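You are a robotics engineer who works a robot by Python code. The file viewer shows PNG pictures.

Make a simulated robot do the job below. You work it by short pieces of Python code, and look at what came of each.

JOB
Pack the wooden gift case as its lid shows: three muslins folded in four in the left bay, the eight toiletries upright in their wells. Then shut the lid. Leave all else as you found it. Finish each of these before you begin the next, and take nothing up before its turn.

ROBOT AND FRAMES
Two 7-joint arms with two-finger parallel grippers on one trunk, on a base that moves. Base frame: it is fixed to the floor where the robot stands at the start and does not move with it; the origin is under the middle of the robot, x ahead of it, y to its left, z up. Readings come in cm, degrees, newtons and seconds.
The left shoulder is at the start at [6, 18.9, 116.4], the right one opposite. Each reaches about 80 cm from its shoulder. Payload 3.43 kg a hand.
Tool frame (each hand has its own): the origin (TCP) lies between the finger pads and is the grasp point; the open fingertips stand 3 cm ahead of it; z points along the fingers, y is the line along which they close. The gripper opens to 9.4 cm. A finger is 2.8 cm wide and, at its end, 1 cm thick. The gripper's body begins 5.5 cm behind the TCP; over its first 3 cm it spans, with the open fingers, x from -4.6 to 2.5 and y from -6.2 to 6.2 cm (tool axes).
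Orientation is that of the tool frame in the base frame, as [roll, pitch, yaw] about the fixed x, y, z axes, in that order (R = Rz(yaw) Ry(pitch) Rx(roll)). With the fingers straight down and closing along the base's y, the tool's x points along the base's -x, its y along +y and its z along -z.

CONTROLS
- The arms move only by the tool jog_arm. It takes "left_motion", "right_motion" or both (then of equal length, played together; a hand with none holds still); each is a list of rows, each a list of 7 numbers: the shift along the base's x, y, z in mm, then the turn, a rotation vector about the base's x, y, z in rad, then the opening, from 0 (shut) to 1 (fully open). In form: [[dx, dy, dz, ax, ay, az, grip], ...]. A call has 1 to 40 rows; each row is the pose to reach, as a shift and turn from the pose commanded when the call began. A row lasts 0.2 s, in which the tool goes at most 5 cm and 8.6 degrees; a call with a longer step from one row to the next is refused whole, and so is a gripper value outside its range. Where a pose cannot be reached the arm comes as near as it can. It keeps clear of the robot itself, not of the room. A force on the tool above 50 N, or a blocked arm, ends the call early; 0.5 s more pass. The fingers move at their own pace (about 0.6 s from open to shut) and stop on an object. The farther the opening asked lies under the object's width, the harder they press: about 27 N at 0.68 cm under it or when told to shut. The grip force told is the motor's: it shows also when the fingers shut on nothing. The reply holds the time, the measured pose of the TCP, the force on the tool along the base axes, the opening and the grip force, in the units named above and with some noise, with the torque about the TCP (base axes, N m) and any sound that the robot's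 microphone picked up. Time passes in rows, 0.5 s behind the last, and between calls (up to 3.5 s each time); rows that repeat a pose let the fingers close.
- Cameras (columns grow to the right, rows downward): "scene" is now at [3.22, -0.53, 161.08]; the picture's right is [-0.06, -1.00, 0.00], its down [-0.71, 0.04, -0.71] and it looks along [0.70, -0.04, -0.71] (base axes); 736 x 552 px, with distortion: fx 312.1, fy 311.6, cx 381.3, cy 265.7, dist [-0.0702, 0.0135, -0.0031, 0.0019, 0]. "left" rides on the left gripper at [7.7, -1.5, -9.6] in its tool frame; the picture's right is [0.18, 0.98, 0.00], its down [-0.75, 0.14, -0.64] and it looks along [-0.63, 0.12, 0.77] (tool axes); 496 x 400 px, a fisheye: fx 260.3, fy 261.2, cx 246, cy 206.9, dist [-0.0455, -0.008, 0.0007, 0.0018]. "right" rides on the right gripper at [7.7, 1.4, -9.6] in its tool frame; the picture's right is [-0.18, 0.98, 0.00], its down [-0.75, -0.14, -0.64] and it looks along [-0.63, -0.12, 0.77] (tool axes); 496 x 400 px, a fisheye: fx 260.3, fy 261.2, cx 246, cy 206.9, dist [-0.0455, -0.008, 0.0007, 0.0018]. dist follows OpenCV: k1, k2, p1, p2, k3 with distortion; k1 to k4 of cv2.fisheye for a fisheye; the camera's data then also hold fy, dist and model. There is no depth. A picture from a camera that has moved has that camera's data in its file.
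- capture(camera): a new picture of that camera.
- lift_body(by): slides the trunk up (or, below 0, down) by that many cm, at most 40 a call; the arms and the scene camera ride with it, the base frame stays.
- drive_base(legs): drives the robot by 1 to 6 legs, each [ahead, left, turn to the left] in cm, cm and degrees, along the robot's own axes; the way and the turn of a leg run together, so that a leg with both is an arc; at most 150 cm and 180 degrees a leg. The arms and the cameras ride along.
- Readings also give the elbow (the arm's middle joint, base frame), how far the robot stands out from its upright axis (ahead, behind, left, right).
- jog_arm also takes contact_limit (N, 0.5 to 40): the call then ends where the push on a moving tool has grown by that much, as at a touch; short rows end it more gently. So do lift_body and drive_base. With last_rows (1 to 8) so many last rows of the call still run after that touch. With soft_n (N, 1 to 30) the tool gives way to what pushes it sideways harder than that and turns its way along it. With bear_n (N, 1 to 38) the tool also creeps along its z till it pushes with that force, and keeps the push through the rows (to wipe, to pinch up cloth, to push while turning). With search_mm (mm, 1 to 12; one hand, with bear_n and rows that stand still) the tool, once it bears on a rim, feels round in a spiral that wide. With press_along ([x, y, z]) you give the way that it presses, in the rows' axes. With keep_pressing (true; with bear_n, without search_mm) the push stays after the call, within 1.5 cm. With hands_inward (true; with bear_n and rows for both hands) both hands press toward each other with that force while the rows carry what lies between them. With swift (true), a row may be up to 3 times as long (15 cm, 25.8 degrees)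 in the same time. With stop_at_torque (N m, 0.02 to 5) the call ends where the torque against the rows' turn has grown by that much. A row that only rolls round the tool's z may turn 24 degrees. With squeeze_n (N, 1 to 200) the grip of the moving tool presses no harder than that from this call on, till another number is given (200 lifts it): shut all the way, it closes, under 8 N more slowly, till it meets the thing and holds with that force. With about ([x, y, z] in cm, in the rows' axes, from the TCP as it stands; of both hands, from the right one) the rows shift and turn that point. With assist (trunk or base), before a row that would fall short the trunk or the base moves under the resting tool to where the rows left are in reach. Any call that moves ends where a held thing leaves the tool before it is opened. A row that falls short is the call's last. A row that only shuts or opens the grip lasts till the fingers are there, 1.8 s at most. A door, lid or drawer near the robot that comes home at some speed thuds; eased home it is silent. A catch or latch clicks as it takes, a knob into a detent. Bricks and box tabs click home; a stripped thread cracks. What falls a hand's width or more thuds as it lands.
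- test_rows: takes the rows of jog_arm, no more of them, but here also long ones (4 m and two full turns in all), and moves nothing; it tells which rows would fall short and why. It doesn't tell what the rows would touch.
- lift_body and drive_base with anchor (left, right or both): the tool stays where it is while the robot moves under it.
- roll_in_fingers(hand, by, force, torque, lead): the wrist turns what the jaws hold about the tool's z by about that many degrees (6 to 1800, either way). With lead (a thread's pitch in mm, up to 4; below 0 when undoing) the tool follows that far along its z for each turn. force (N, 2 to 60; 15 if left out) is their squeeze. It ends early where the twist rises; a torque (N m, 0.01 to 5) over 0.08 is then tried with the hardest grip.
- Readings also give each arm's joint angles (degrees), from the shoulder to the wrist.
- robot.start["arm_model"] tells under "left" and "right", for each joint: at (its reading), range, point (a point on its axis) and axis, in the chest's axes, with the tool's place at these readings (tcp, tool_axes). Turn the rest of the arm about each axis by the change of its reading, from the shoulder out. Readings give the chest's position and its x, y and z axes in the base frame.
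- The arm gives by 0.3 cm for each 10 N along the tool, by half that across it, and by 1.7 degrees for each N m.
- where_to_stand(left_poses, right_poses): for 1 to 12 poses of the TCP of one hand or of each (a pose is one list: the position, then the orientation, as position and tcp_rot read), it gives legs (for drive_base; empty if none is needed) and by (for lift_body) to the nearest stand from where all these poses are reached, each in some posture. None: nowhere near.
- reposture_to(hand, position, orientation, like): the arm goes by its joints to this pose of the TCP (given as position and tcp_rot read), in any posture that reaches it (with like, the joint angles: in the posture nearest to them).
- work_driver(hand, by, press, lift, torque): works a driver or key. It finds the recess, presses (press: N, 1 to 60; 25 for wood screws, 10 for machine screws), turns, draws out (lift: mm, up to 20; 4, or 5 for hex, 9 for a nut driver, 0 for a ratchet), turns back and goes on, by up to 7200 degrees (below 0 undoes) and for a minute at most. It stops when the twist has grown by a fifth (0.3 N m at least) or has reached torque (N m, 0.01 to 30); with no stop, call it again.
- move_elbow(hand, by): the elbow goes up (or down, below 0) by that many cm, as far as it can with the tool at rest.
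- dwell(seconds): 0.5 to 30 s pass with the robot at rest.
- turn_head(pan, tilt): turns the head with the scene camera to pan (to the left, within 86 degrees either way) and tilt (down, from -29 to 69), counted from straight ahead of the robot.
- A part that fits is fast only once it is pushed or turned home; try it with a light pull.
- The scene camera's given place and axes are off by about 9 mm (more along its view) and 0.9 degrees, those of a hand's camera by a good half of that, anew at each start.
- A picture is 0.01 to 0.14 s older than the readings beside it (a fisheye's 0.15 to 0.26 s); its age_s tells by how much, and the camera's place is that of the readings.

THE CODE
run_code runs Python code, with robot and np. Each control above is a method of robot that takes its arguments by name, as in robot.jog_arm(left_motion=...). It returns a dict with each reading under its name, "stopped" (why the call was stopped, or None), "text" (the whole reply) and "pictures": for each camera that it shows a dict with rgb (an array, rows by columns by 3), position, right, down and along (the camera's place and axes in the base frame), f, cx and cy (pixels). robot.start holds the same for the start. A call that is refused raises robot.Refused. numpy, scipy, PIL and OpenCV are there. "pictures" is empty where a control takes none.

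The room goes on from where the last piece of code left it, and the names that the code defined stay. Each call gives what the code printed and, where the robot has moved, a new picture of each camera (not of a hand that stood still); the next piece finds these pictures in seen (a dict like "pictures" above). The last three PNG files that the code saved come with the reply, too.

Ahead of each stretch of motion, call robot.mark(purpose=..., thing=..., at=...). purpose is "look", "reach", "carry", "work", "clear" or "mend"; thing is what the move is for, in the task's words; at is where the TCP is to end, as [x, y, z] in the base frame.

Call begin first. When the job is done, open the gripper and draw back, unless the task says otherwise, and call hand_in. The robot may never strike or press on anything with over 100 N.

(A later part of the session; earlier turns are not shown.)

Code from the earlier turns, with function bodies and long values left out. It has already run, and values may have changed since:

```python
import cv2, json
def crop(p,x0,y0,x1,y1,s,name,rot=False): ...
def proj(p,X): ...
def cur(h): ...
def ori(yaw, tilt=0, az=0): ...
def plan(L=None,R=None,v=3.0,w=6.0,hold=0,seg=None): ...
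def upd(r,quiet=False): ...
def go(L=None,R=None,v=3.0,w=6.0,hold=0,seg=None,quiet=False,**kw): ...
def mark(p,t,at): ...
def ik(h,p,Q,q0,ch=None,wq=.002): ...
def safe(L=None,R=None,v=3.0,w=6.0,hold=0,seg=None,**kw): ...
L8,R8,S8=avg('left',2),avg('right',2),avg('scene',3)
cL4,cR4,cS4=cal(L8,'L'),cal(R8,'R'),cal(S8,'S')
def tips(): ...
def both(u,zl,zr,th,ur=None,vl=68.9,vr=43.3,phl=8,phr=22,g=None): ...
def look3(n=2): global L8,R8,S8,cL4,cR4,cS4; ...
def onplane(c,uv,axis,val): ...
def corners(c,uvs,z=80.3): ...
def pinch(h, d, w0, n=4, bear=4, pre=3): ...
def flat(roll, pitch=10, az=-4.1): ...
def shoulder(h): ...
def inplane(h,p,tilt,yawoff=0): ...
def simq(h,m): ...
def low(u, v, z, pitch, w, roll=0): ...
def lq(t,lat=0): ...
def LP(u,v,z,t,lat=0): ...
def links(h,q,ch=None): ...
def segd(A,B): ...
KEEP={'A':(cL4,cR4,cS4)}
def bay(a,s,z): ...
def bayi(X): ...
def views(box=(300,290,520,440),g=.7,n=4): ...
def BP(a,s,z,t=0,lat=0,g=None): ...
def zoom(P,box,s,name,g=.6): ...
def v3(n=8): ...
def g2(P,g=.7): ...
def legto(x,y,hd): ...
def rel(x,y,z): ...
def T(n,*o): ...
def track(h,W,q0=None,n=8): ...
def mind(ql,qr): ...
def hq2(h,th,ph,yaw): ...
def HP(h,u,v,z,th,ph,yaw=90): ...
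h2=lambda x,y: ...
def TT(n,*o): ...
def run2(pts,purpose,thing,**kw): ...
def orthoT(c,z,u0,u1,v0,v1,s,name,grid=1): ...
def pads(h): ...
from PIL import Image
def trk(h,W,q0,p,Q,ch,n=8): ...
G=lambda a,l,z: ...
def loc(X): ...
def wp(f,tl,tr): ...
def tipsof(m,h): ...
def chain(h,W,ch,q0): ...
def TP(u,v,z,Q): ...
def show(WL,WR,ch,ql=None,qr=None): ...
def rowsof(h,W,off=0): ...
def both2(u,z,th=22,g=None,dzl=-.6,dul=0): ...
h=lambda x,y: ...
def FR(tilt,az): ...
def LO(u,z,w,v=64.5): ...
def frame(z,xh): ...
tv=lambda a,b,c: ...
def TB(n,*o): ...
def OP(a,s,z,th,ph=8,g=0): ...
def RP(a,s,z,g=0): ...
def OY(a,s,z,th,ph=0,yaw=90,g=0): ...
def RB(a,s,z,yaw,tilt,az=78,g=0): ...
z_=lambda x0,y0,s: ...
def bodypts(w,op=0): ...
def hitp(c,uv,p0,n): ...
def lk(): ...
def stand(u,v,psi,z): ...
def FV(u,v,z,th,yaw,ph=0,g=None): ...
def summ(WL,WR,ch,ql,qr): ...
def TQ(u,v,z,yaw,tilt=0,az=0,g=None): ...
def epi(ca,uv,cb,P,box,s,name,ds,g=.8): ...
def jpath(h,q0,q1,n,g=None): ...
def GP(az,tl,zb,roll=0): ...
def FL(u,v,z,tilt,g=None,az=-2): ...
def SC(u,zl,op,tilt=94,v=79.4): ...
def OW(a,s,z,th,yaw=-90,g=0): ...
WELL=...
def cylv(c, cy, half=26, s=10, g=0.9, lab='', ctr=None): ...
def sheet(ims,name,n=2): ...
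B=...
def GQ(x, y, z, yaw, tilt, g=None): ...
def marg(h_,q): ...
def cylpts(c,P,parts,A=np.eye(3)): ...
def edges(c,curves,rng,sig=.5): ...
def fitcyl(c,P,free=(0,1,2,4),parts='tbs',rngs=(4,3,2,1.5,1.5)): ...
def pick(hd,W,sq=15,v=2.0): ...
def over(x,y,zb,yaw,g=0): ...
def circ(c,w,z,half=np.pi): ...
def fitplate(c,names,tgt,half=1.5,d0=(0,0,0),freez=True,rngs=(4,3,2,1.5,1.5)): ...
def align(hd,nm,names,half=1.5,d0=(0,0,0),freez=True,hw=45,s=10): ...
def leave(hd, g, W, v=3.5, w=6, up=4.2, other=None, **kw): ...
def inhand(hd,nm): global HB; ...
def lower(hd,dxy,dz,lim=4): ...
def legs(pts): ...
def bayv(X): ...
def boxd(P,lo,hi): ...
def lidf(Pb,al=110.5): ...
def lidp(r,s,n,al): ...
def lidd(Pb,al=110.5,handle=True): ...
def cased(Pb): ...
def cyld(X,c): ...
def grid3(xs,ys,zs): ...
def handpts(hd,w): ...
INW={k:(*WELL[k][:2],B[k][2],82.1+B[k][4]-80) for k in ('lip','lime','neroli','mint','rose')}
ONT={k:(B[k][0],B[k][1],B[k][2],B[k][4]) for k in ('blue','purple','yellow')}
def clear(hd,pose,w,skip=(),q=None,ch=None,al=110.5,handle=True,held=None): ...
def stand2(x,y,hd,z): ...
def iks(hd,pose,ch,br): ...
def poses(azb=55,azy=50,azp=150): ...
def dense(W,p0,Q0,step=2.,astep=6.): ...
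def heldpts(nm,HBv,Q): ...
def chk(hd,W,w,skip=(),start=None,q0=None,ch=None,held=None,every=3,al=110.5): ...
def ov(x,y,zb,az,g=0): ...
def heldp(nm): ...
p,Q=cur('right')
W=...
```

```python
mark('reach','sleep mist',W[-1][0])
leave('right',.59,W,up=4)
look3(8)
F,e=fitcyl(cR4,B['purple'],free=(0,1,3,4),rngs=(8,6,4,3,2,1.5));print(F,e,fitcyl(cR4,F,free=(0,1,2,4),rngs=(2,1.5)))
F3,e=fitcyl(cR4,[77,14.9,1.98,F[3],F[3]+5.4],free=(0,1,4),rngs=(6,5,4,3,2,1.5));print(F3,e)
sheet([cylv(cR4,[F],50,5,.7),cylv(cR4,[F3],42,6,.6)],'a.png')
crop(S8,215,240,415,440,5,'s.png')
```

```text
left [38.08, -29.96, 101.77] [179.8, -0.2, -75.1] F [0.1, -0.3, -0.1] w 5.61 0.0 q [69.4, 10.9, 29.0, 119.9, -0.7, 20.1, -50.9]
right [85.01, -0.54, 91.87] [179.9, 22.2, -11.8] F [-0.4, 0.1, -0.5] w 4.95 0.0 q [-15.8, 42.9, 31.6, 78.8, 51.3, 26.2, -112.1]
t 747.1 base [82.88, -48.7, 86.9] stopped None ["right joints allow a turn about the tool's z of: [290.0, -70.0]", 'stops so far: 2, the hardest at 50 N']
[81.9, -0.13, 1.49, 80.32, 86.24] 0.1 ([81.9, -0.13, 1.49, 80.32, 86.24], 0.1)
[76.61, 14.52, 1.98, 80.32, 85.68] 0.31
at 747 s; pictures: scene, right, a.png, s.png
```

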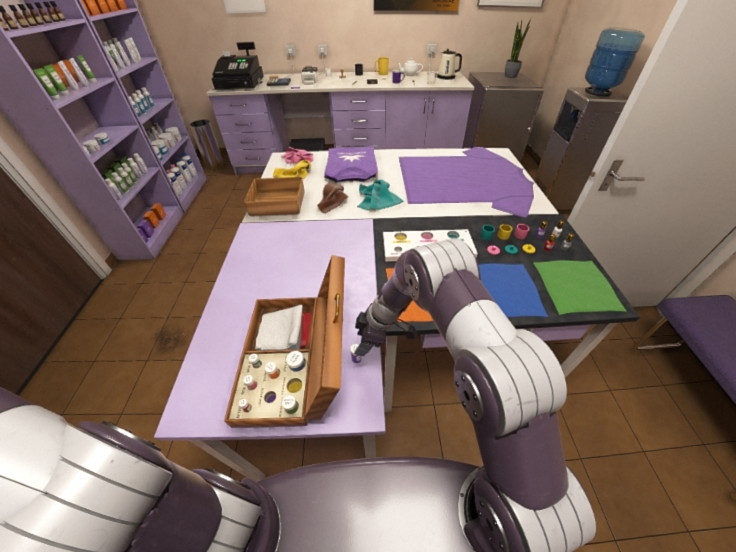

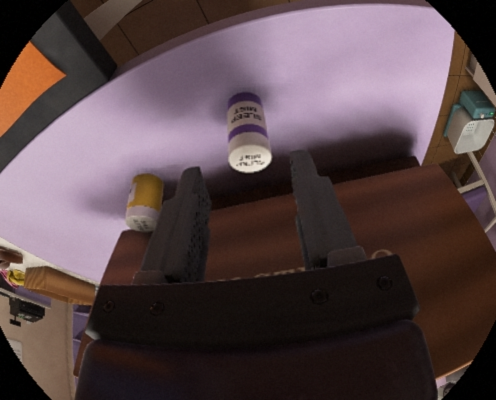

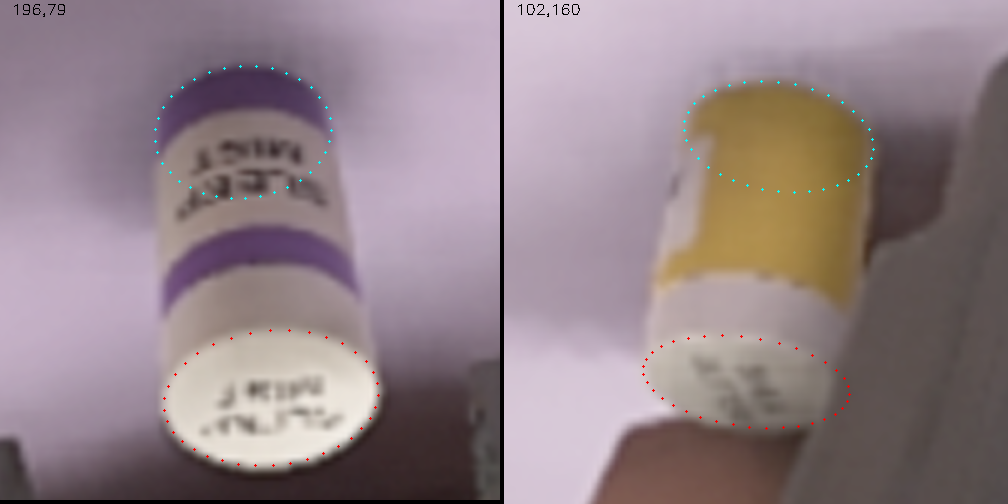

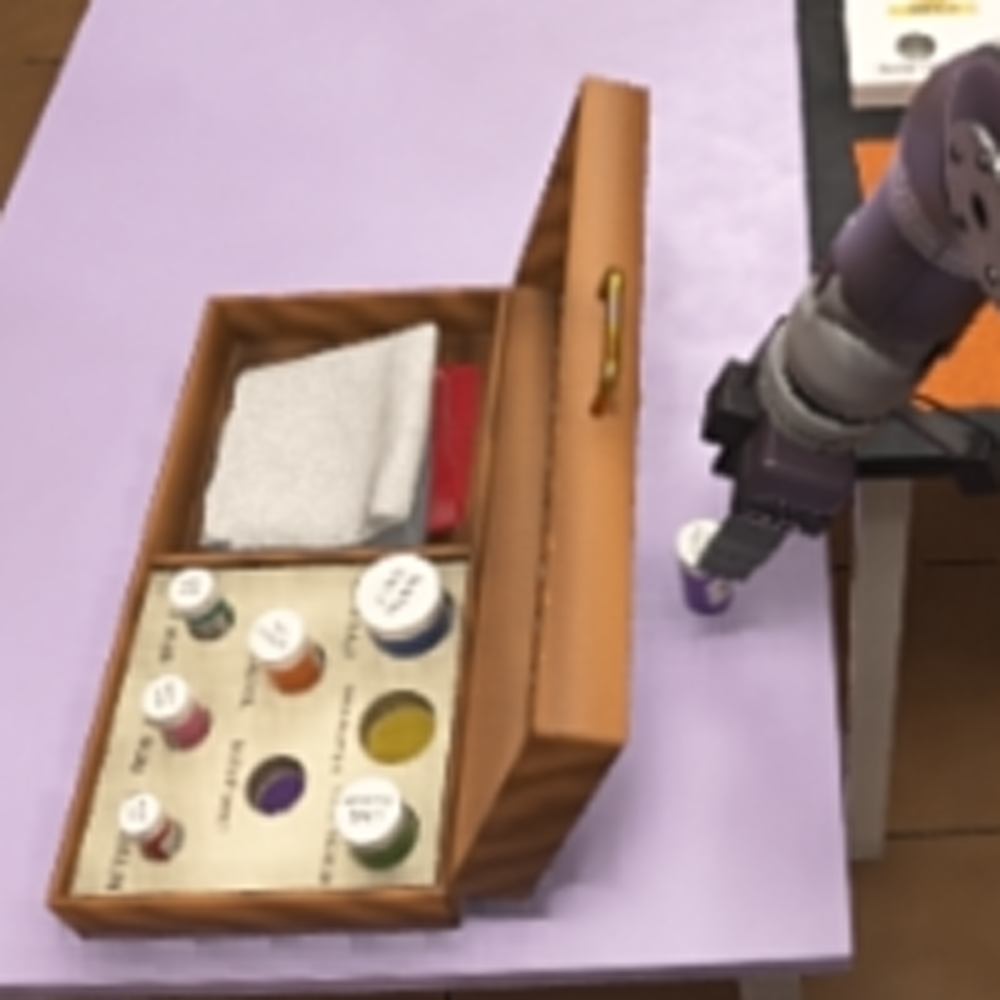

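```python
B['purple']=F;KEEP['Y']=(dict(cR4),F3)
Pk=GQ(F[0]+.15,F[1]-.03,85.35,168,22,.52)
mark('reach','sleep mist',Pk[0])
pick('right',[Pk],sq=15,v=1.8)
look3(8)
F,e=fitcyl(cR4,B['purple'],free=(0,1,3,4),parts='tbl',rngs=(3,2,1.5));print(F,e)
F,e=fitcyl(cR4,B['purple'],free=(0,1),parts='bl',rngs=(3,2,1.5));print(F,e)
Image.fromarray(cylv(cR4,[F],65,7,.6)).save('a.png')
p,Q=cur('right');HB=Q.T@(np.array([F[0],F[1],F[3]])-p);print(HB);TILT=22;B['purple']=F
w=WELL['purple']
for az in (90,110,130,150): print(az,clear('right',ov(w[0],w[1],82.1,az),3.9,('purple',)))
Wc=[ov(83.6,-.8,84.5,168),ov(86.3,-5,96,166),ov(84,-11,106,158),ov(74,-14,107.8,140),ov(63,-13,99,125),ov(59.6,-10.8,90.5,118),ov(w[0]-.2,w[1]-.4,86.1,118)]
q=chk('right',Wc,3.,('purple',),held=heldp('purple'),every=3)
m=plan(R=Wc,v=3,w=5.5,hold=2);print(len(m['right_motion']),robot.test_rows(**m)['text'])
```

```text
left [38.07, -29.93, 101.76] [179.8, -0.2, -75.1] F [-0.1, -0.1, 0.0] w 5.61 0.0 q [69.4, 10.9, 29.0, 119.9, -0.7, 20.1, -50.8]
right [82.73, -0.24, 87.0] [-179.9, 21.8, -12.2] F [-0.3, 0.1, -0.7] w 2.88 16.0 q [-18.8, 51.1, 32.9, 71.2, 55.1, 23.6, -112.9]
t 749.7 base [82.88, -48.7, 86.9] stopped None ["right joints allow a turn about the tool's z of: [290.0, -80.0]", 'stops so far: 2, the hardest at 50 N']
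[81.92, -0.2, 1.49, 80.27, 86.31] 0.2
[81.95, -0.22, 1.49, 80.32, 86.24] 0.25
[1.76894979 0.15660671 6.4867165 ]
90 [(0.9, 'fing', 'lime'), (1.0, 'fing', 'case'), (1.3, 'fing', 'lip')]
110 [(1.0, 'fing', 'case'), (1.7, 'fing', 'lime'), (1.7, 'fing', 'lip')]
130 [(1.0, 'fing', 'case'), (1.6, 'fing', 'lip'), (1.9, 'fing', 'neroli')]
150 [(-0.0, 'cam', 'lid'), (1.0, 'fing', 'case'), (1.4, 'fing', 'neroli')]
0 [83. -0. 87.] [ -19   52   32   71   55   24 -112] 0.0 (0.3, 'held', 'table') cam 46.0 wr 47.0
3 [85. -1. 93.] [ -16   40   32   82   51   26 -111] 0.0 (2.1, 'body', 'lid') cam 45.0 wr 46.0
6 [ 87.  -4. 100.] [ -14   27   31   92   47   28 -107] 0.0 (4.6, 'body', 'lid') cam 43.0 wr 43.0
9 [ 87.  -7. 106.] [-15  15  29 103  42  29 -98] 0.0 (3.6, 'fing', 'lid') cam 39.0 wr 40.0
12 [ 85. -10. 112.] [-20   4  24 112  35  31 -81] 0.0 (3.8, 'held', 'lid') cam 35.0 wr 36.0
15 [ 81. -13. 114.] [-31   1  20 117  27  26 -54] 0.0 (3.7, 'held', 'lid') cam 30.0 wr 31.0
18 [ 74. -14. 114.] [-46   7  16 112   6  23 -12] 0.0 (3.6, 'held', 'lid') cam 26.0 wr 29.0
21 [ 68. -14. 111.] [-54  17  17 103  -9  21  16] 0.0 (6.8, 'held', 'lid') cam 25.0 wr 28.0
24 [ 63. -14. 105.] [-58  28  20  92 -22  20  40] 0.0 (7.2, 'body', 'lid') cam 25.0 wr 28.0
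27 [ 61. -12.  99.] [-59  40  22  81 -29  20  52] 0.0 (5.8, 'held', 'lime') cam 26.0 wr 29.0
30 [ 60. -11.  93.] [-60  49  26  71 -36  18  62] 0.0 (1.8, 'held', 'case') cam 26.0 wr 29.0
worst (0.3, 'held', 'table', 0)
26 every row is in reach
at 750 s; pictures: scene, right, a.png
```

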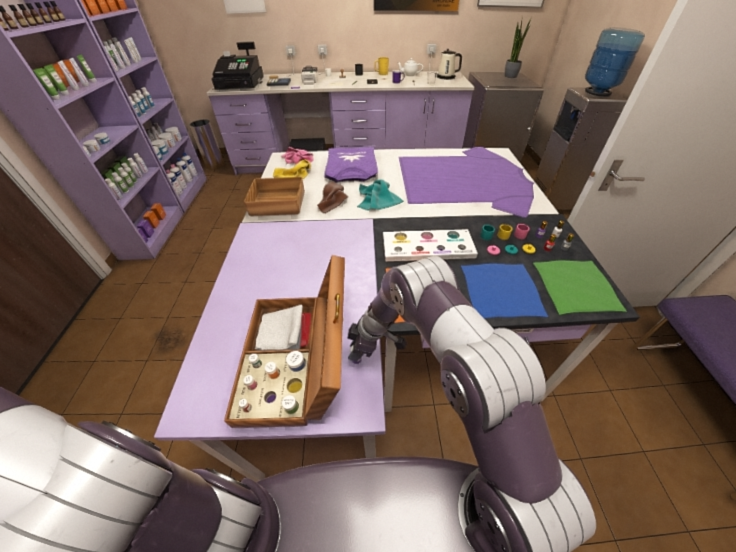

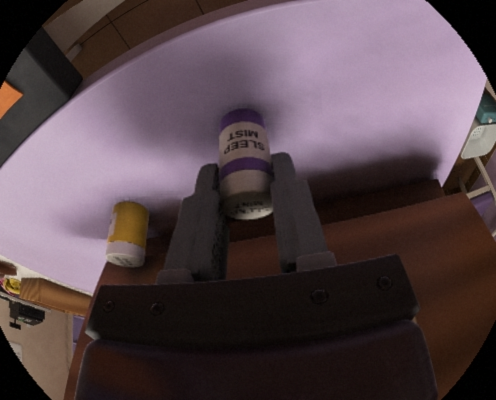

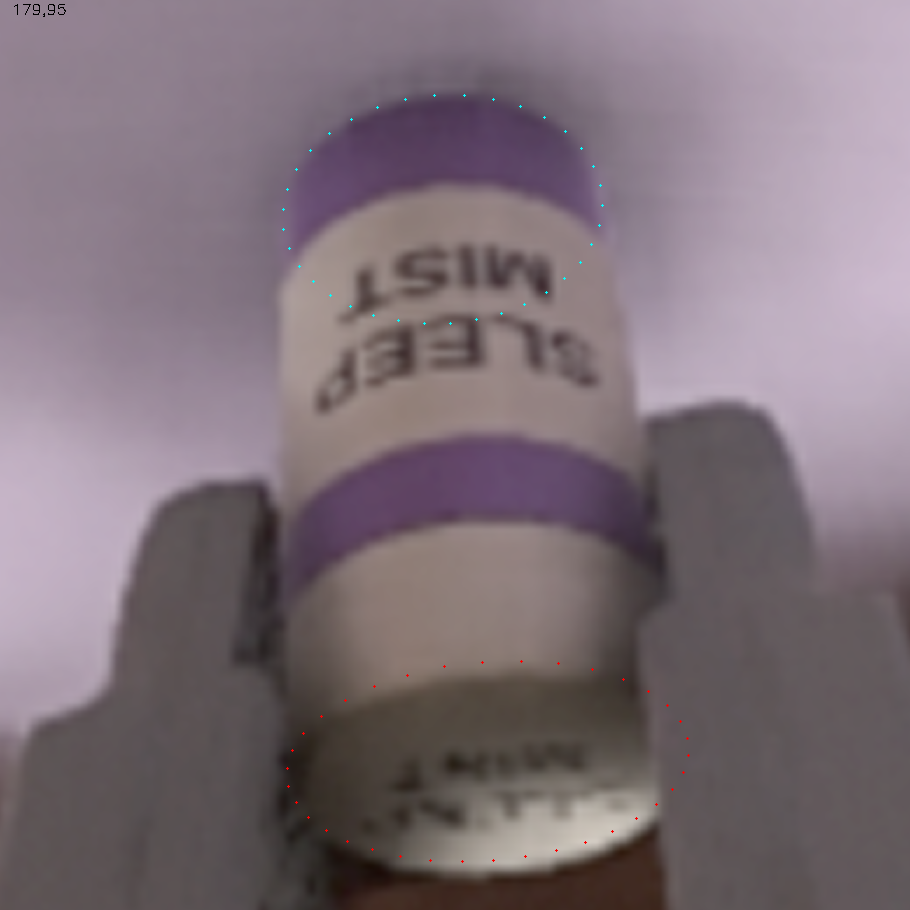

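```python
F3,e=fitcyl(cR4,[76.6,14.5,1.98,80.3,85.7],free=(0,1,4),rngs=(6,5,4,3,2,1.5));print('yellow',F3,e,fitcyl(cR4,F3,free=(0,1,2,4),rngs=(2,1.5)));KEEP['Y2']=(dict(cR4),F3)
mark('carry','sleep mist',ov(w[0],w[1],82.3,118)[0])
go(R=Wc,v=3,w=5.5,hold=2)
look3(8)
Image.fromarray(np.uint8(255*(R8['rgb']/255.)**.7)).resize((992,800),Image.BICUBIC).save('r.png')
p,Q=cur('right');X=p+Q@HB;print(X)
F,e=fitcyl(cR4,[X[0],X[1],1.48,X[2],X[2]+6.],free=(0,1),parts='bl',rngs=(4,3,2,1.5));print(F,e)
print(fitcyl(cR4,F,free=(0,1,3,4),parts='tbl',rngs=(3,2,1.5)))
d,e2,w1,w2,z=fitplate(cR4,['yellow'],'purple',1.5,(-.2,-.4,.3),True,rngs=(6,5,4,3,2,1.5));print(d,e2,w1,w2,z)
print(fitplate(cR4,[],'purple',1.5,d,True,rngs=(2,1.5)))
Image.fromarray(cylv(cR4,[F,[*w1,1.61,z,z]]+[[*(np.add(WELL[n][:2],d[:2])),WELL[n][2]/2,z,z] for n in ('yellow',)],85,6,.7,ctr=(216,140))).save('a.png')
```

```text
yellow [76.74, 14.59, 1.98, 80.3, 85.77] 0.29 ([76.77, 14.55, 1.95, 80.3, 85.79], 0.22)
left [38.07, -29.98, 101.77] [179.8, -0.2, -75.1] F [-0.1, -0.1, 0.0] w 5.61 0.2 q [69.3, 9.8, 30.8, 119.0, -0.7, 20.3, -50.6]
right [59.65, -11.29, 92.82] [179.9, 22.1, -61.8] F [-0.9, 0.3, -1.0] w 2.88 15.9 q [-59.7, 50.0, 22.9, 74.0, -38.3, 16.7, 63.8]
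t 755.0 base [82.88, -48.7, 86.9] stopped None ["right joints allow a turn about the tool's z of: [120.0, -240.0]", 'stops so far: 2, the hardest at 50 N']
[ 59.12331608 -10.66310348  86.14461201]
[59.2, -10.74, 1.48, 86.14, 92.14] 0.19
([59.2, -10.71, 1.48, 86.12, 92.12], 0.22)
[-0.17 -0.49  0.13] 0.1 [ 59.21 -10.71] [ 59.22 -10.72] 84.43
(array([-0.15, -0.53,  0.17]), np.float64(0.02), array([ 59.23, -10.75]), array([ 59.23, -10.74]), np.float64(84.47))
at 755 s; pictures: scene, right, r.png, a.png
```

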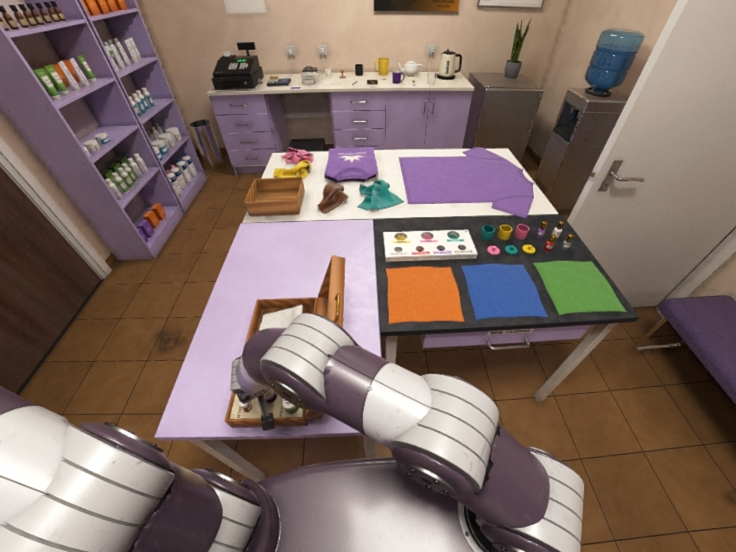

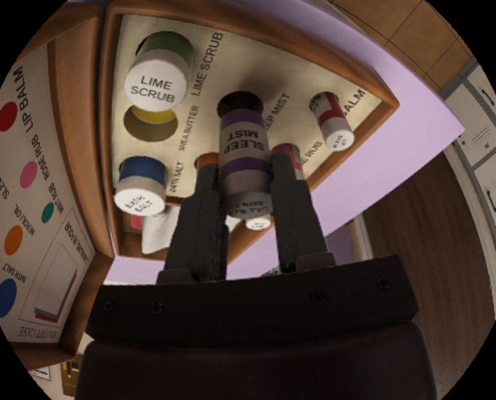

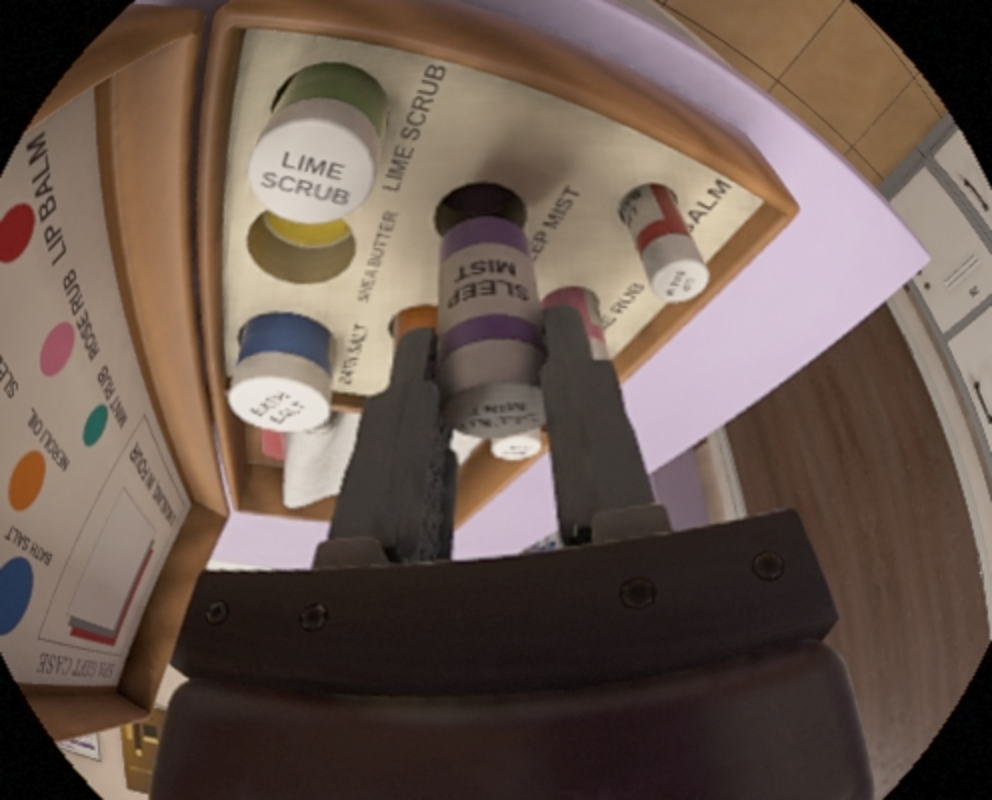

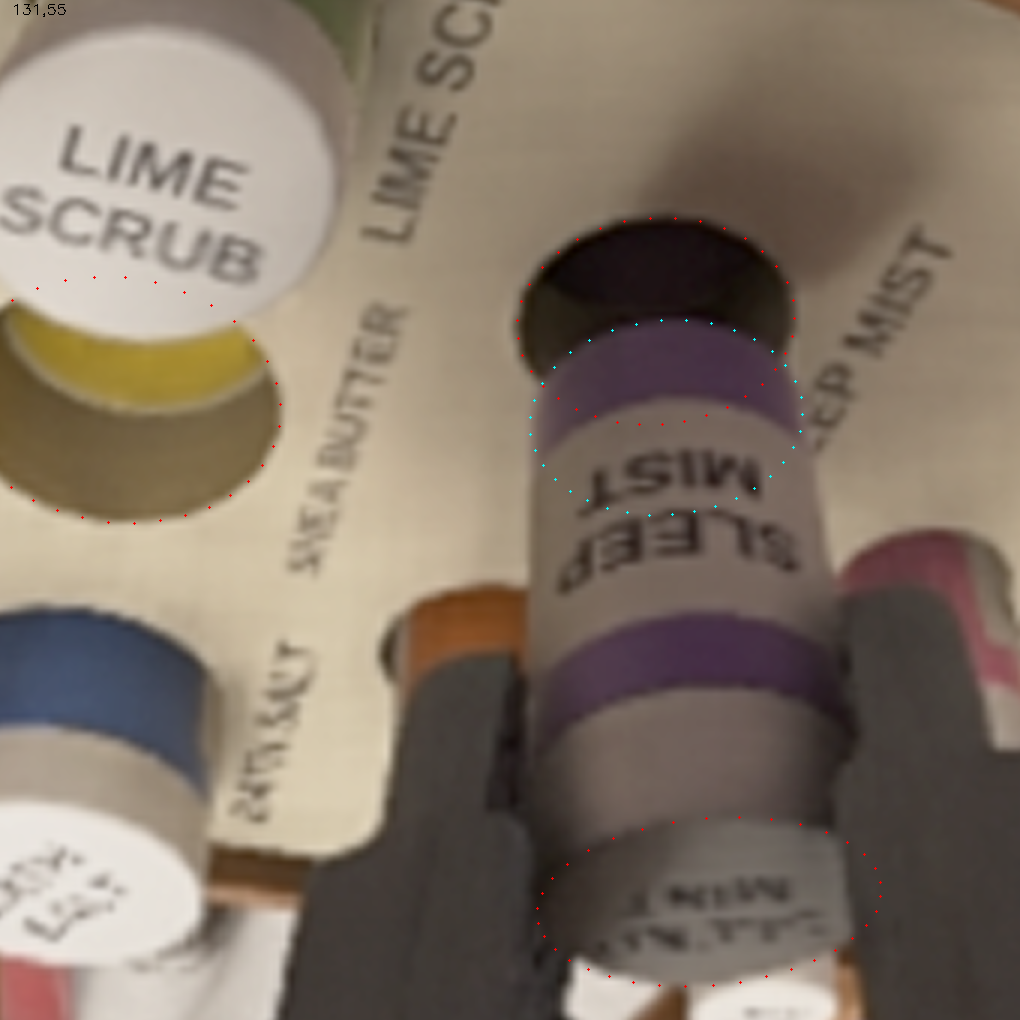

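```python
mark('carry','sleep mist',ov(59.15,-10.66,82.25,118)[0])
lower('right',(.02,0),4.1)
look3(4);Image.fromarray(np.uint8(255*(R8['rgb']/255.)**.7)).resize((992,800),Image.BICUBIC).save('r.png')
```

```text
left [38.06, -29.98, 101.76] [179.8, -0.2, -75.1] F [-0.1, -0.3, -0.1] w 5.61 0.0 q [69.3, 9.8, 30.7, 119.0, -0.7, 20.3, -50.6]
right [59.66, -11.21, 88.94] [180.0, 22.1, -61.8] F [-1.0, 0.1, -1.0] w 2.88 16.7 q [-59.7, 54.5, 26.2, 68.3, -43.0, 15.1, 68.7]
t 757.8 base [82.88, -48.7, 86.9] stopped stopped in row 10 (right hand): the force on the tool changed by as much as was asked; the commanded pose now lies on the row's line, as far along as the tool got ["right joints allow a turn about the tool's z of: [120.0, -250.0]", 'stops so far: 2, the hardest at 50 N', "stopped in row 10 (right hand): the force on the tool changed by as much as was asked; the commanded pose now lies on the row's line, as far along as the tool got"]
foot at [ 59.14 -10.58  82.26]
at 758 s; pictures: scene, right, r.png
```

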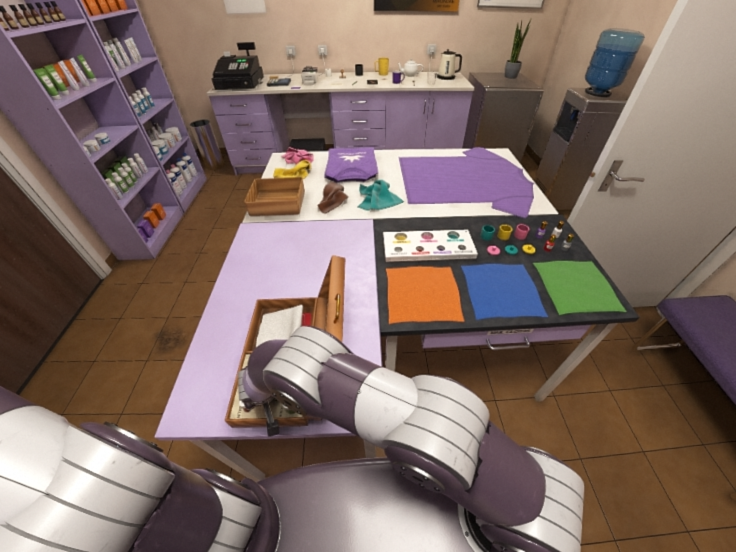

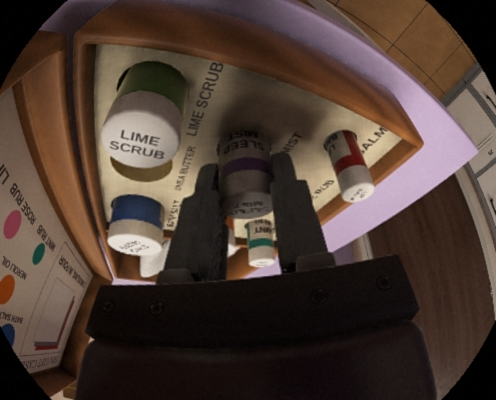

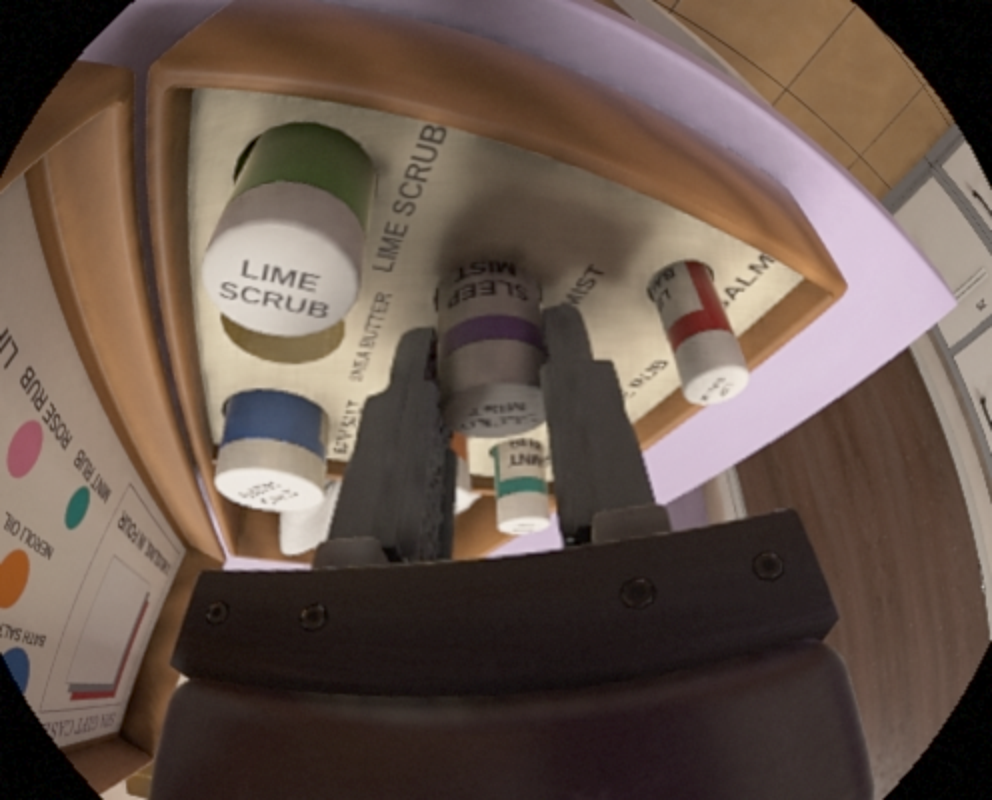

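```python
INW['purple']=(59.4,-10.2,1.49,88.1);ONT.pop('purple');ONT['yellow']=(77.5,15,1.97,85.45)
p,Q=cur('right')
W1=[GQ(63,-13,101,125,23,.5),GQ(73.5,-14,109.5,140,26,.55),GQ(85,-9,107,155,30,.6)]
q1=chk('right',[(p+[0,0,4],Q)]+W1,4,('purple',),every=5)
ch2=stand2(83,-46.5,106,120.8);q2,e=ik('right',*W1[-1][:2],q1,ch2);print(q2,e)
TY_=44
W2=[GQ(88,3,97,168,38),GQ(81.6,14.7,89.6,176,TY_)]
q3=chk('right',W2,5.8,('yellow',),W1[-1],q2,ch2)
Pk=GQ(77.9,15,85.4,176,TY_);q4=chk('right',[Pk],5.8,('yellow',),W2[-1],q3,ch2)
HBv=Pk[1].T@(np.array([77.5,15,80])-Pk[0]);HB0=HB;HB=HBv;TILT=TY_;B['yellow']=[77.5,15,1.97,80,85.45];w=WELL['yellow']
Wc=[ov(80,14.8,81.2,176),ov(85,8,91,172),ov(85,-6,105,158),ov(75,-13,107.8,130),ov(65,-12,99,90),ov(64.8,-8.8,91,72),ov(w[0],w[1],86.3,72),ov(w[0],w[1],82.1,72)]
q5=chk('right',Wc,4,('yellow',),Pk,q4,ch2,held=heldp('yellow'),every=3);HB=HB0
```

```text
0 [ 60. -11.  89.] [-60  55  26  68 -42  15  68] 0.0 (1.1, 'fing', 'case') cam 26.0 wr 29.0
5 [ 62. -13. 100.] [-59  36  23  87 -33  16  53] 0.0 (6.1, 'body', 'lid') cam 25.0 wr 28.0
10 [ 69. -14. 109.] [-52  17  16 111  -9  11  13] 0.0 (4.7, 'fing', 'lid') cam 25.0 wr 27.0
15 [ 79. -13. 111.] [-33 -10  45 106  43  19 -66] 0.0 (3.5, 'fing', 'lid') cam 29.0 wr 30.0
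18 [ 86.  -9. 109.] [-16 -11  58  95  52  30 -97] 0.0 (4.2, 'fing', 'lid') cam 34.0 wr 35.0
worst (1.1, 'fing', 'case', 0)
[   5.  -18.   47.  122.   67.   26. -115.] 0.0
0 [ 86.  -9. 109.] [   5  -18   47  122   67   26 -115] 0.0 (4.0, 'fing', 'lid') cam 26.0 wr 28.0
3 [ 88.  -4. 104.] [  15   -7   57  104   70   33 -132] 0.0 (3.9, 'fing', 'lid') cam 31.0 wr 32.0
6 [ 89.   1. 100.] [  19   10   58   88   68   39 -139] 0.0 (5.8, 'fing', 'lid') cam 37.0 wr 37.0
9 [89.  6. 96.] [  19   27   53   72   65   44 -138] 0.0 (6.4, 'fing', 'lid') cam 43.0 wr 43.0
12 [86. 11. 93.] [  16   45   44   57   62   49 -133] 0.0 (4.7, 'fing', 'lid') cam 49.0 wr 49.0
14 [83. 15. 91.] [  13   59   35   46   60   53 -127] 0.0 (2.5, 'fing', 'lid') cam 54.0 wr 54.0
worst (2.5, 'fing', 'lid', 14)
0 [83. 15. 91.] [  13   59   35   46   60   53 -127] 0.0 (2.5, 'fing', 'lid') cam 54.0 wr 54.0
3 [79. 15. 87.] [   9   69   32   40   62   50 -126] 0.0 (0.5, 'fing', 'lid') cam 55.0 wr 55.0
worst (0.5, 'fing', 'lid', 3)
0 [79. 15. 87.] [   9   69   32   40   62   50 -126] 0.0 (0.0, 'held', 'table') cam 55.0 wr 55.0
3 [84. 14. 90.] [  14   57   38   49   62   51 -131] 0.0 (3.3, 'held', 'lid') cam 52.0 wr 52.0
6 [86.  9. 96.] [  18   37   47   64   65   50 -136] 0.0 (4.1, 'held', 'lid') cam 47.0 wr 47.0
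9 [ 87.   5. 101.] [  18   19   53   79   69   47 -138] 0.0 (2.8, 'fing', 'lid') cam 42.0 wr 42.0
12 [ 87.  -0. 107.] [  18    0   55   96   73   45 -137] 0.0 (2.2, 'held', 'lid') cam 36.0 wr 36.0
15 [ 87.  -5. 111.] [  17  -16   53  111   74   43 -133] 0.0 (2.9, 'held', 'lid') cam 31.0 wr 30.0
18 [ 85. -10. 113.] [   8  -18   34  136   97   33 -139] 0.0 (3.6, 'held', 'lid') cam 25.0 wr 24.0
21 [ 78. -14. 114.] [ -25  -18   24  145  164   16 -168] 0.77 (3.4, 'held', 'lid') cam 21.0 wr 20.0
22 [ 76. -14. 114.] [ -27  -18   25  142  164   12 -163] 2.84 (3.5, 'held', 'lid') cam 21.0 wr 20.0
23 [ 75. -14. 114.] [ -28  -18   28  137  164    8 -159] 4.61 (3.4, 'held', 'lid') cam 21.0 wr 20.0
24 [ 73. -14. 114.] [ -29  -18   32  131  164    4 -154] 6.36 (3.4, 'held', 'lid') cam 21.0 wr 20.0
27 [ 69. -14. 111.] [-58  -7  43 112  93 -35 -48] 0.0 (5.6, 'held', 'lid') cam 22.0 wr 21.0
30 [ 65. -14. 107.] [-61  10  42  99 105 -43 -43] 0.0 (6.2, 'body', 'lid') cam 23.0 wr 22.0
33 [ 65. -12. 102.] [-60  24  41  87 113 -49 -39] 0.0 (5.6, 'body', 'lid') cam 26.0 wr 25.0
36 [ 65. -10.  96.] [-57  38  40  76 115 -50 -35] 0.0 (2.2, 'held', 'lime') cam 29.0 wr 28.0
39 [65. -9. 89.] [-56  49  42  68 110 -48 -29] 0.0 (-2.1, 'held', 'case') cam 30.0 wr 29.0
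worst (-2.1, 'held', 'case', 39)
at 758 s; pictures: none, as the robot has not moved
```

```python
HB=HBv
Wc=[ov(80,14.8,81.2,176),ov(85.5,12,90,165),ov(87,7,101,138),ov(84,-2,109.5,118),ov(74,-7,109,105),ov(65.5,-9,99,85),ov(64.9,-8.6,91,72),ov(w[0],w[1],86.3,72),ov(w[0],w[1],82.1,72)]
q5=chk('right',Wc,4,('yellow',),Pk,q4,ch2,held=heldp('yellow'),every=3);HB=HB0
```

```text
0 [79. 15. 87.] [   9   69   32   40   62   50 -126] 0.0 (0.0, 'held', 'table') cam 55.0 wr 55.0
3 [84. 14. 91.] [  15   56   39   49   64   50 -130] 0.0 (3.5, 'held', 'lid') cam 52.0 wr 52.0
6 [87. 12. 97.] [  18   36   47   63   69   47 -132] 0.0 (4.2, 'fing', 'lid') cam 48.0 wr 47.0
9 [ 88.   9. 102.] [  18   15   55   78   80   39 -131] 0.0 (2.8, 'fing', 'lid') cam 42.0 wr 42.0
12 [ 88.   6. 108.] [  15   -4   58   93   90   30 -127] 0.0 (3.6, 'fing', 'lid') cam 37.0 wr 36.0
15 [ 87.   1. 114.] [   7  -18   48  113  100   20 -122] 0.0 (3.9, 'held', 'lid') cam 32.0 wr 31.0
18 [ 84.  -4. 116.] [  -8  -18   30  131  164    8 -166] 0.16 (3.5, 'held', 'lid') cam 27.0 wr 26.0
19 [ 83.  -5. 116.] [ -11  -18   29  132  164    6 -163] 1.92 (3.0, 'held', 'lid') cam 26.0 wr 25.0
20 [ 80.  -6. 116.] [ -14  -18   29  130  164    3 -158] 3.84 (2.7, 'held', 'lid') cam 26.0 wr 25.0
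21 [ 78.  -7. 116.] [-33 -18  35 126  83 -20 -60] 0.01 (3.2, 'held', 'lid') cam 26.0 wr 24.0
24 [ 72.  -9. 115.] [-48  -4  31 117  99 -35 -56] 0.0 (4.6, 'held', 'lid') cam 25.0 wr 24.0
27 [ 67. -10. 109.] [-56  12  33 103 106 -43 -46] 0.0 (6.4, 'fing', 'lid') cam 26.0 wr 25.0
30 [ 65. -11. 103.] [-58  28  33  91 112 -48 -39] 0.0 (5.5, 'body', 'lid') cam 27.0 wr 26.0
33 [ 65. -10.  96.] [-57  41  34  81 114 -49 -33] 0.0 (2.2, 'held', 'lime') cam 29.0 wr 28.0
36 [65. -9. 89.] [-56  52  35  73 109 -47 -27] 0.0 (-2.1, 'held', 'case') cam 30.0 wr 29.0
worst (-2.1, 'held', 'case', 36)
at 758 s; pictures: none, as the robot has not moved
```

```python
def ovt(x,y,zb,az,t,g=0): Q=ori(az,t,az);return (np.array([x,y,zb])-Q@HB,Q,g)
HB=HBv
Wc=[ov(80,14.8,81.2,176),ovt(86,10,91,170,38),ovt(87,-2,104,152,26),ovt(82,-8,108.5,135,22),ovt(73.5,-9,108,112,22),ovt(65.5,-9,99,86,32),ovt(64.9,-8.4,91,72,43),ov(w[0],w[1],86.3,72),ov(w[0],w[1],82.1,72)]
q5=chk('right',Wc,4,('yellow',),Pk,q4,ch2,held=heldp('yellow'),every=3)
for az in (60,66,72,78): print(az,clear('right',ov(w[0],w[1],82.1,az),4.8,('yellow',)))
HB=HB0
```

```text
0 [79. 15. 87.] [   9   69   32   40   62   50 -126] 0.0 (0.0, 'held', 'table') cam 55.0 wr 55.0
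3 [84. 14. 91.] [  14   56   38   49   61   50 -128] 0.0 (3.5, 'held', 'lid') cam 52.0 wr 52.0
6 [87. 11. 97.] [  16   36   44   64   59   46 -128] 0.0 (4.4, 'held', 'lid') cam 48.0 wr 48.0
9 [ 87.   7. 102.] [  14   18   47   80   58   39 -120] 0.0 (2.9, 'fing', 'lid') cam 43.0 wr 44.0
12 [ 87.   2. 107.] [  10    3   44   96   53   33 -106] 0.0 (3.2, 'fing', 'lid') cam 37.0 wr 39.0
15 [ 86.  -3. 112.] [  4  -8  36 112  41  29 -82] 0.0 (4.2, 'held', 'lid') cam 32.0 wr 34.0
18 [ 82.  -7. 115.] [-13 -10  24 121  15  24 -30] 0.0 (4.5, 'held', 'lid') cam 28.0 wr 31.0
21 [ 77.  -8. 115.] [-26  -6  24 117  -9  24  18] 0.0 (3.3, 'held', 'lid') cam 28.0 wr 31.0
24 [ 72.  -8. 114.] [-36  -2  28 107 -27  30  56] 0.0 (4.0, 'held', 'lid') cam 28.0 wr 31.0
27 [ 67.  -9. 110.] [-46   5  37  95 -45  34  93] 0.0 (6.4, 'fing', 'lid') cam 28.0 wr 31.0
30 [ 65.  -9. 104.] [-52  15  45  84 -56  41 119] 0.0 (6.0, 'body', 'lid') cam 29.0 wr 30.0
33 [ 64. -10.  98.] [-57  30  48  71 -61  51 139] 0.0 (3.9, 'held', 'purple') cam 29.0 wr 28.0
36 [65. -9. 91.] [-56  41  50  64 -67  49 146] 0.0 (0.1, 'held', 'case') cam 30.0 wr 29.0
37 [65. -9. 89.] [-56  45  50  61 -68  49 148] 0.0 (-2.1, 'held', 'case') cam 30.0 wr 29.0
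worst (-2.1, 'held', 'case', 37)
60 [(0.1, 'fing', 'case'), (0.6, 'fing', 'purple'), (0.9, 'fing', 'lid')]
66 [(0.1, 'fing', 'case'), (0.4, 'fing', 'purple'), (0.8, 'fing', 'lid')]
72 [(0.1, 'fing', 'case'), (0.4, 'fing', 'purple'), (0.7, 'fing', 'lid')]
78 [(0.1, 'fing', 'case'), (0.4, 'fing', 'purple'), (0.6, 'body', 'lid')]
at 758 s; pictures: none, as the robot has not moved
```

```python
W1=[GQ(63,-13,101,125,23,.5),GQ(73.5,-13,109.5,138,24,.55),GQ(86,-6,107,155,28,.62)]
mark('reach','shea butter',[79,15,87])
leave('right',.42,W1,up=4)
Lg=legs([(83,-46.8,106)]);print(Lg)
r=upd(robot.drive_base(legs=Lg,anchor='right'))
look3(4)
W2=[GQ(88,4,97,168,38,.62),GQ(81.0,14.3,89.8,176,44,.62)]
print(robot.test_rows(**plan(R=W2,v=3))['text'])
q=chk('right',W2,5.8,('yellow',))
```

```text
left [38.07, -29.97, 101.76] [179.8, -0.2, -75.1] F [-0.2, 0.1, 0.1] w 5.61 0.1 q [69.4, 10.1, 30.7, 118.8, -0.7, 20.4, -50.8]
right [86.79, -6.41, 108.65] [180.0, 27.9, -24.8] F [-0.8, 0.0, -0.4] w 5.76 0.1 q [-14.1, 4.1, 38.4, 100.3, 50.6, 29.5, -97.3]
t 762.2 base [82.88, -48.7, 86.9] stopped None ["right joints allow a turn about the tool's z of: [280.0, -90.0]", 'stops so far: 2, the hardest at 50 N']
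[[1.9, -0.3, 19.1]]
left [34.63, -43.77, 101.8] [179.8, -0.2, -56.1] F [-0.3, -0.1, 0.1] w 5.61 0.0 q [69.4, 10.1, 30.7, 118.8, -0.7, 20.4, -50.8]
right [86.89, -6.46, 108.66] [179.8, 28.2, -24.9] F [-0.2, -0.6, -0.7] w 5.76 0.1 q [7.7, -13.7, 47.6, 113.8, 57.6, 28.1, -107.7]
t 765.5 base [83.28, -46.53, 106.0] stopped None ['stops so far: 2, the hardest at 50 N']
every row is in reach
0 [ 87.  -6. 109.] [   8  -13   48  114   57   28 -108] 0.0 (4.5, 'fing', 'lid') cam 29.0 wr 31.0
3 [ 89.  -2. 104.] [  16   -1   57   96   65   34 -128] 0.0 (4.4, 'fing', 'lid') cam 34.0 wr 35.0
6 [89.  3. 99.] [  19   15   57   80   65   41 -136] 0.0 (6.0, 'fing', 'lid') cam 40.0 wr 40.0
9 [88.  8. 95.] [  18   33   52   65   63   46 -135] 0.0 (6.0, 'body', 'lid') cam 45.0 wr 45.0
12 [84. 13. 92.] [  14   52   42   50   61   51 -130] 0.0 (3.2, 'fing', 'lid') cam 52.0 wr 51.0
13 [82. 14. 91.] [  13   59   37   44   60   52 -127] 0.0 (1.9, 'fing', 'lid') cam 54.0 wr 54.0
worst (1.9, 'fing', 'lid', 13)
at 766 s; pictures: scene, right, left
```

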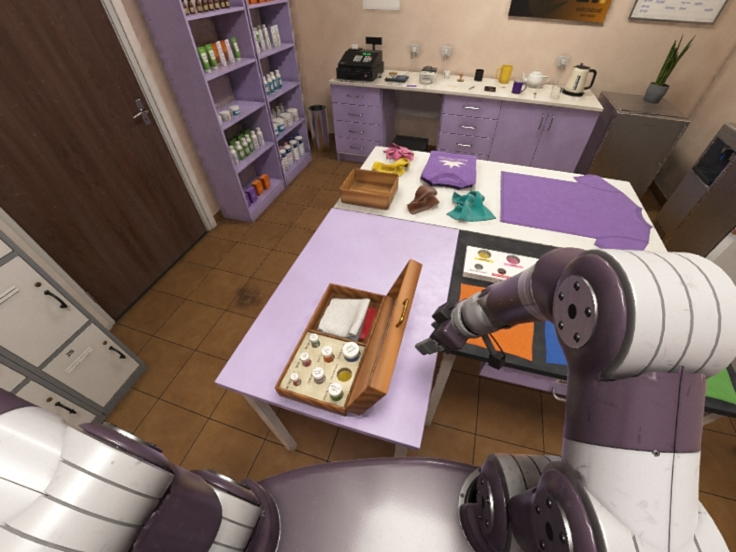

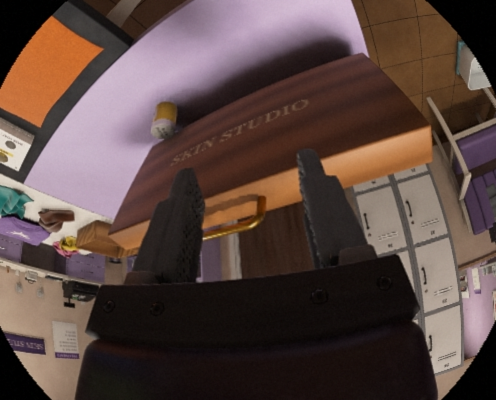

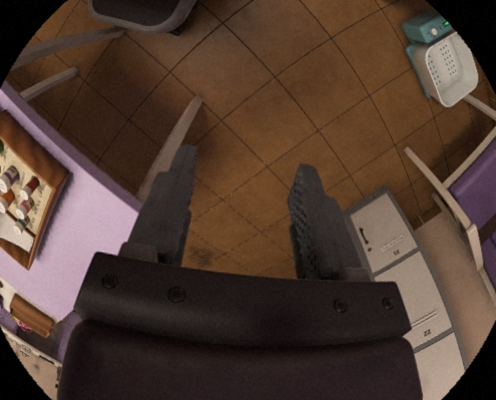

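```python
look3(8);KEEP['LB']=(dict(cR4),dict(cS4))
im=np.uint8(255*(R8['rgb']/255.)**.55)
x0,y0,s=90,30,3
im=cv2.resize(im[y0:290,x0:450],None,fx=s,fy=s,interpolation=cv2.INTER_CUBIC)
off=np.array([-.6,-.4,.25])
for r_,s_,n_ in [(r_,s_,n_) for r_ in (0,20.3) for s_ in (-.9,37.7) for n_ in (0,4.2)]+[(20.3,14.9,1.75),(20.3,21.7,1.75),(22.8,14.9,1.75),(22.8,21.7,1.75)]:
    u=(proj(cR4,lidp(r_,s_,n_,110.5)+off)-[x0,y0]+.5)*s-.5;cv2.circle(im,(int(u[0]),int(u[1])),3,(0,255,255),1)
Image.fromarray(im).save('r.png');zoom(S8,(265,250,445,430),5,'s.png',1.)
```

```text
at 766 s; pictures: r.png, s.png
```

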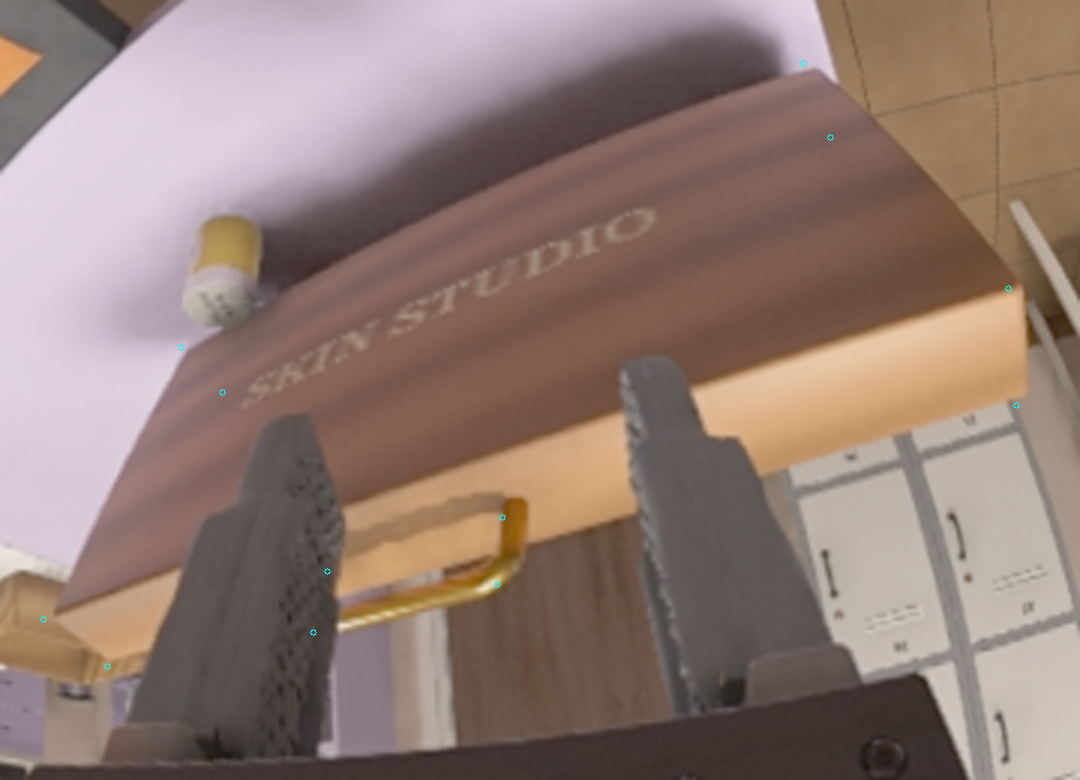

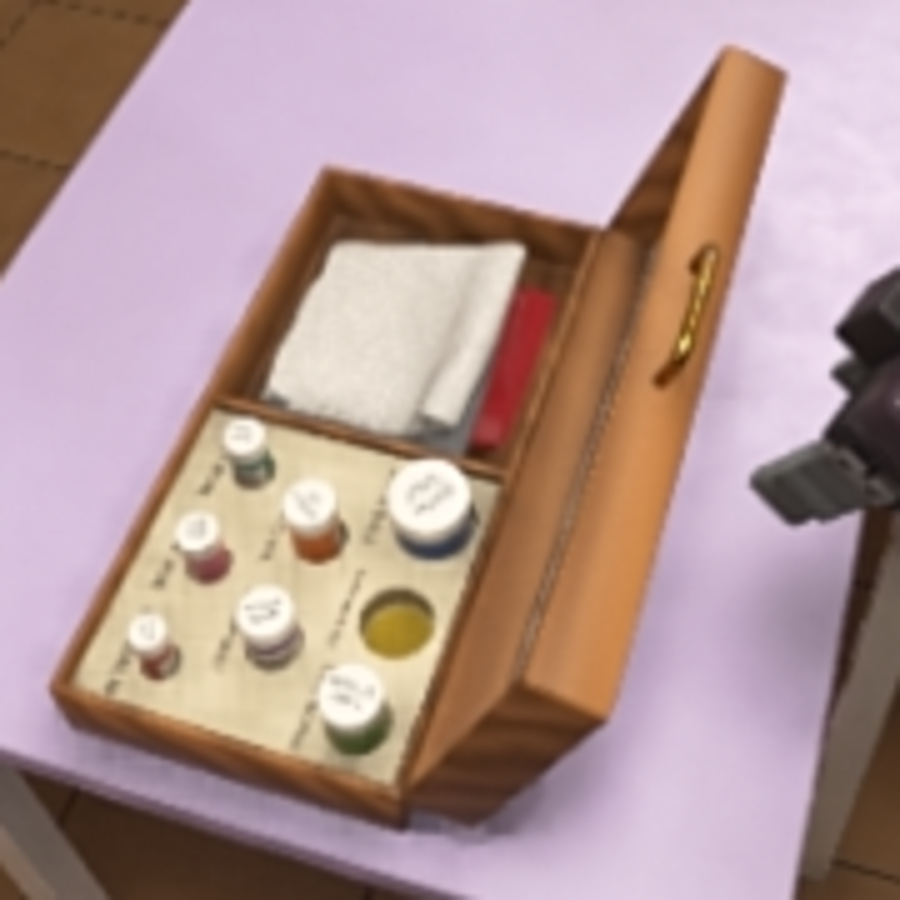

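```python
safe(R=W2,v=3,hold=1)
look3(8)
F,e=fitcyl(cR4,[76.8,14.3,1.96,80.3,85.75],free=(0,1,3,4),rngs=(9,7,5,4,3,2,1.5));print(F,e)
Image.fromarray(cylv(cR4,[F],50,8,.6)).save('a.png')
Image.fromarray(np.uint8(255*(R8['rgb']/255.)**.6)).resize((992,800),Image.BICUBIC).save('r.png');zoom(S8,(360,230,520,370),6,'s.png',1.)
```

```text
left [34.65, -43.68, 101.82] [179.8, -0.2, -56.1] F [-0.3, -0.1, 0.3] w 5.61 0.0 q [69.5, 10.3, 29.3, 119.7, -0.6, 20.6, -51.0]
right [82.27, 14.23, 90.99] [179.9, 44.0, -4.1] F [-0.5, 0.0, -0.6] w 5.76 0.1 q [12.6, 58.9, 33.0, 49.9, 61.6, 51.6, -128.7]
t 768.3 base [83.28, -46.54, 106.0] stopped None ["right joints allow a turn about the tool's z of: [300.0, -50.0]", 'stops so far: 2, the hardest at 50 N']
[77.15, 14.53, 1.96, 80.92, 86.08] 0.22
at 768 s; pictures: scene, right, a.png, r.png, s.png
```

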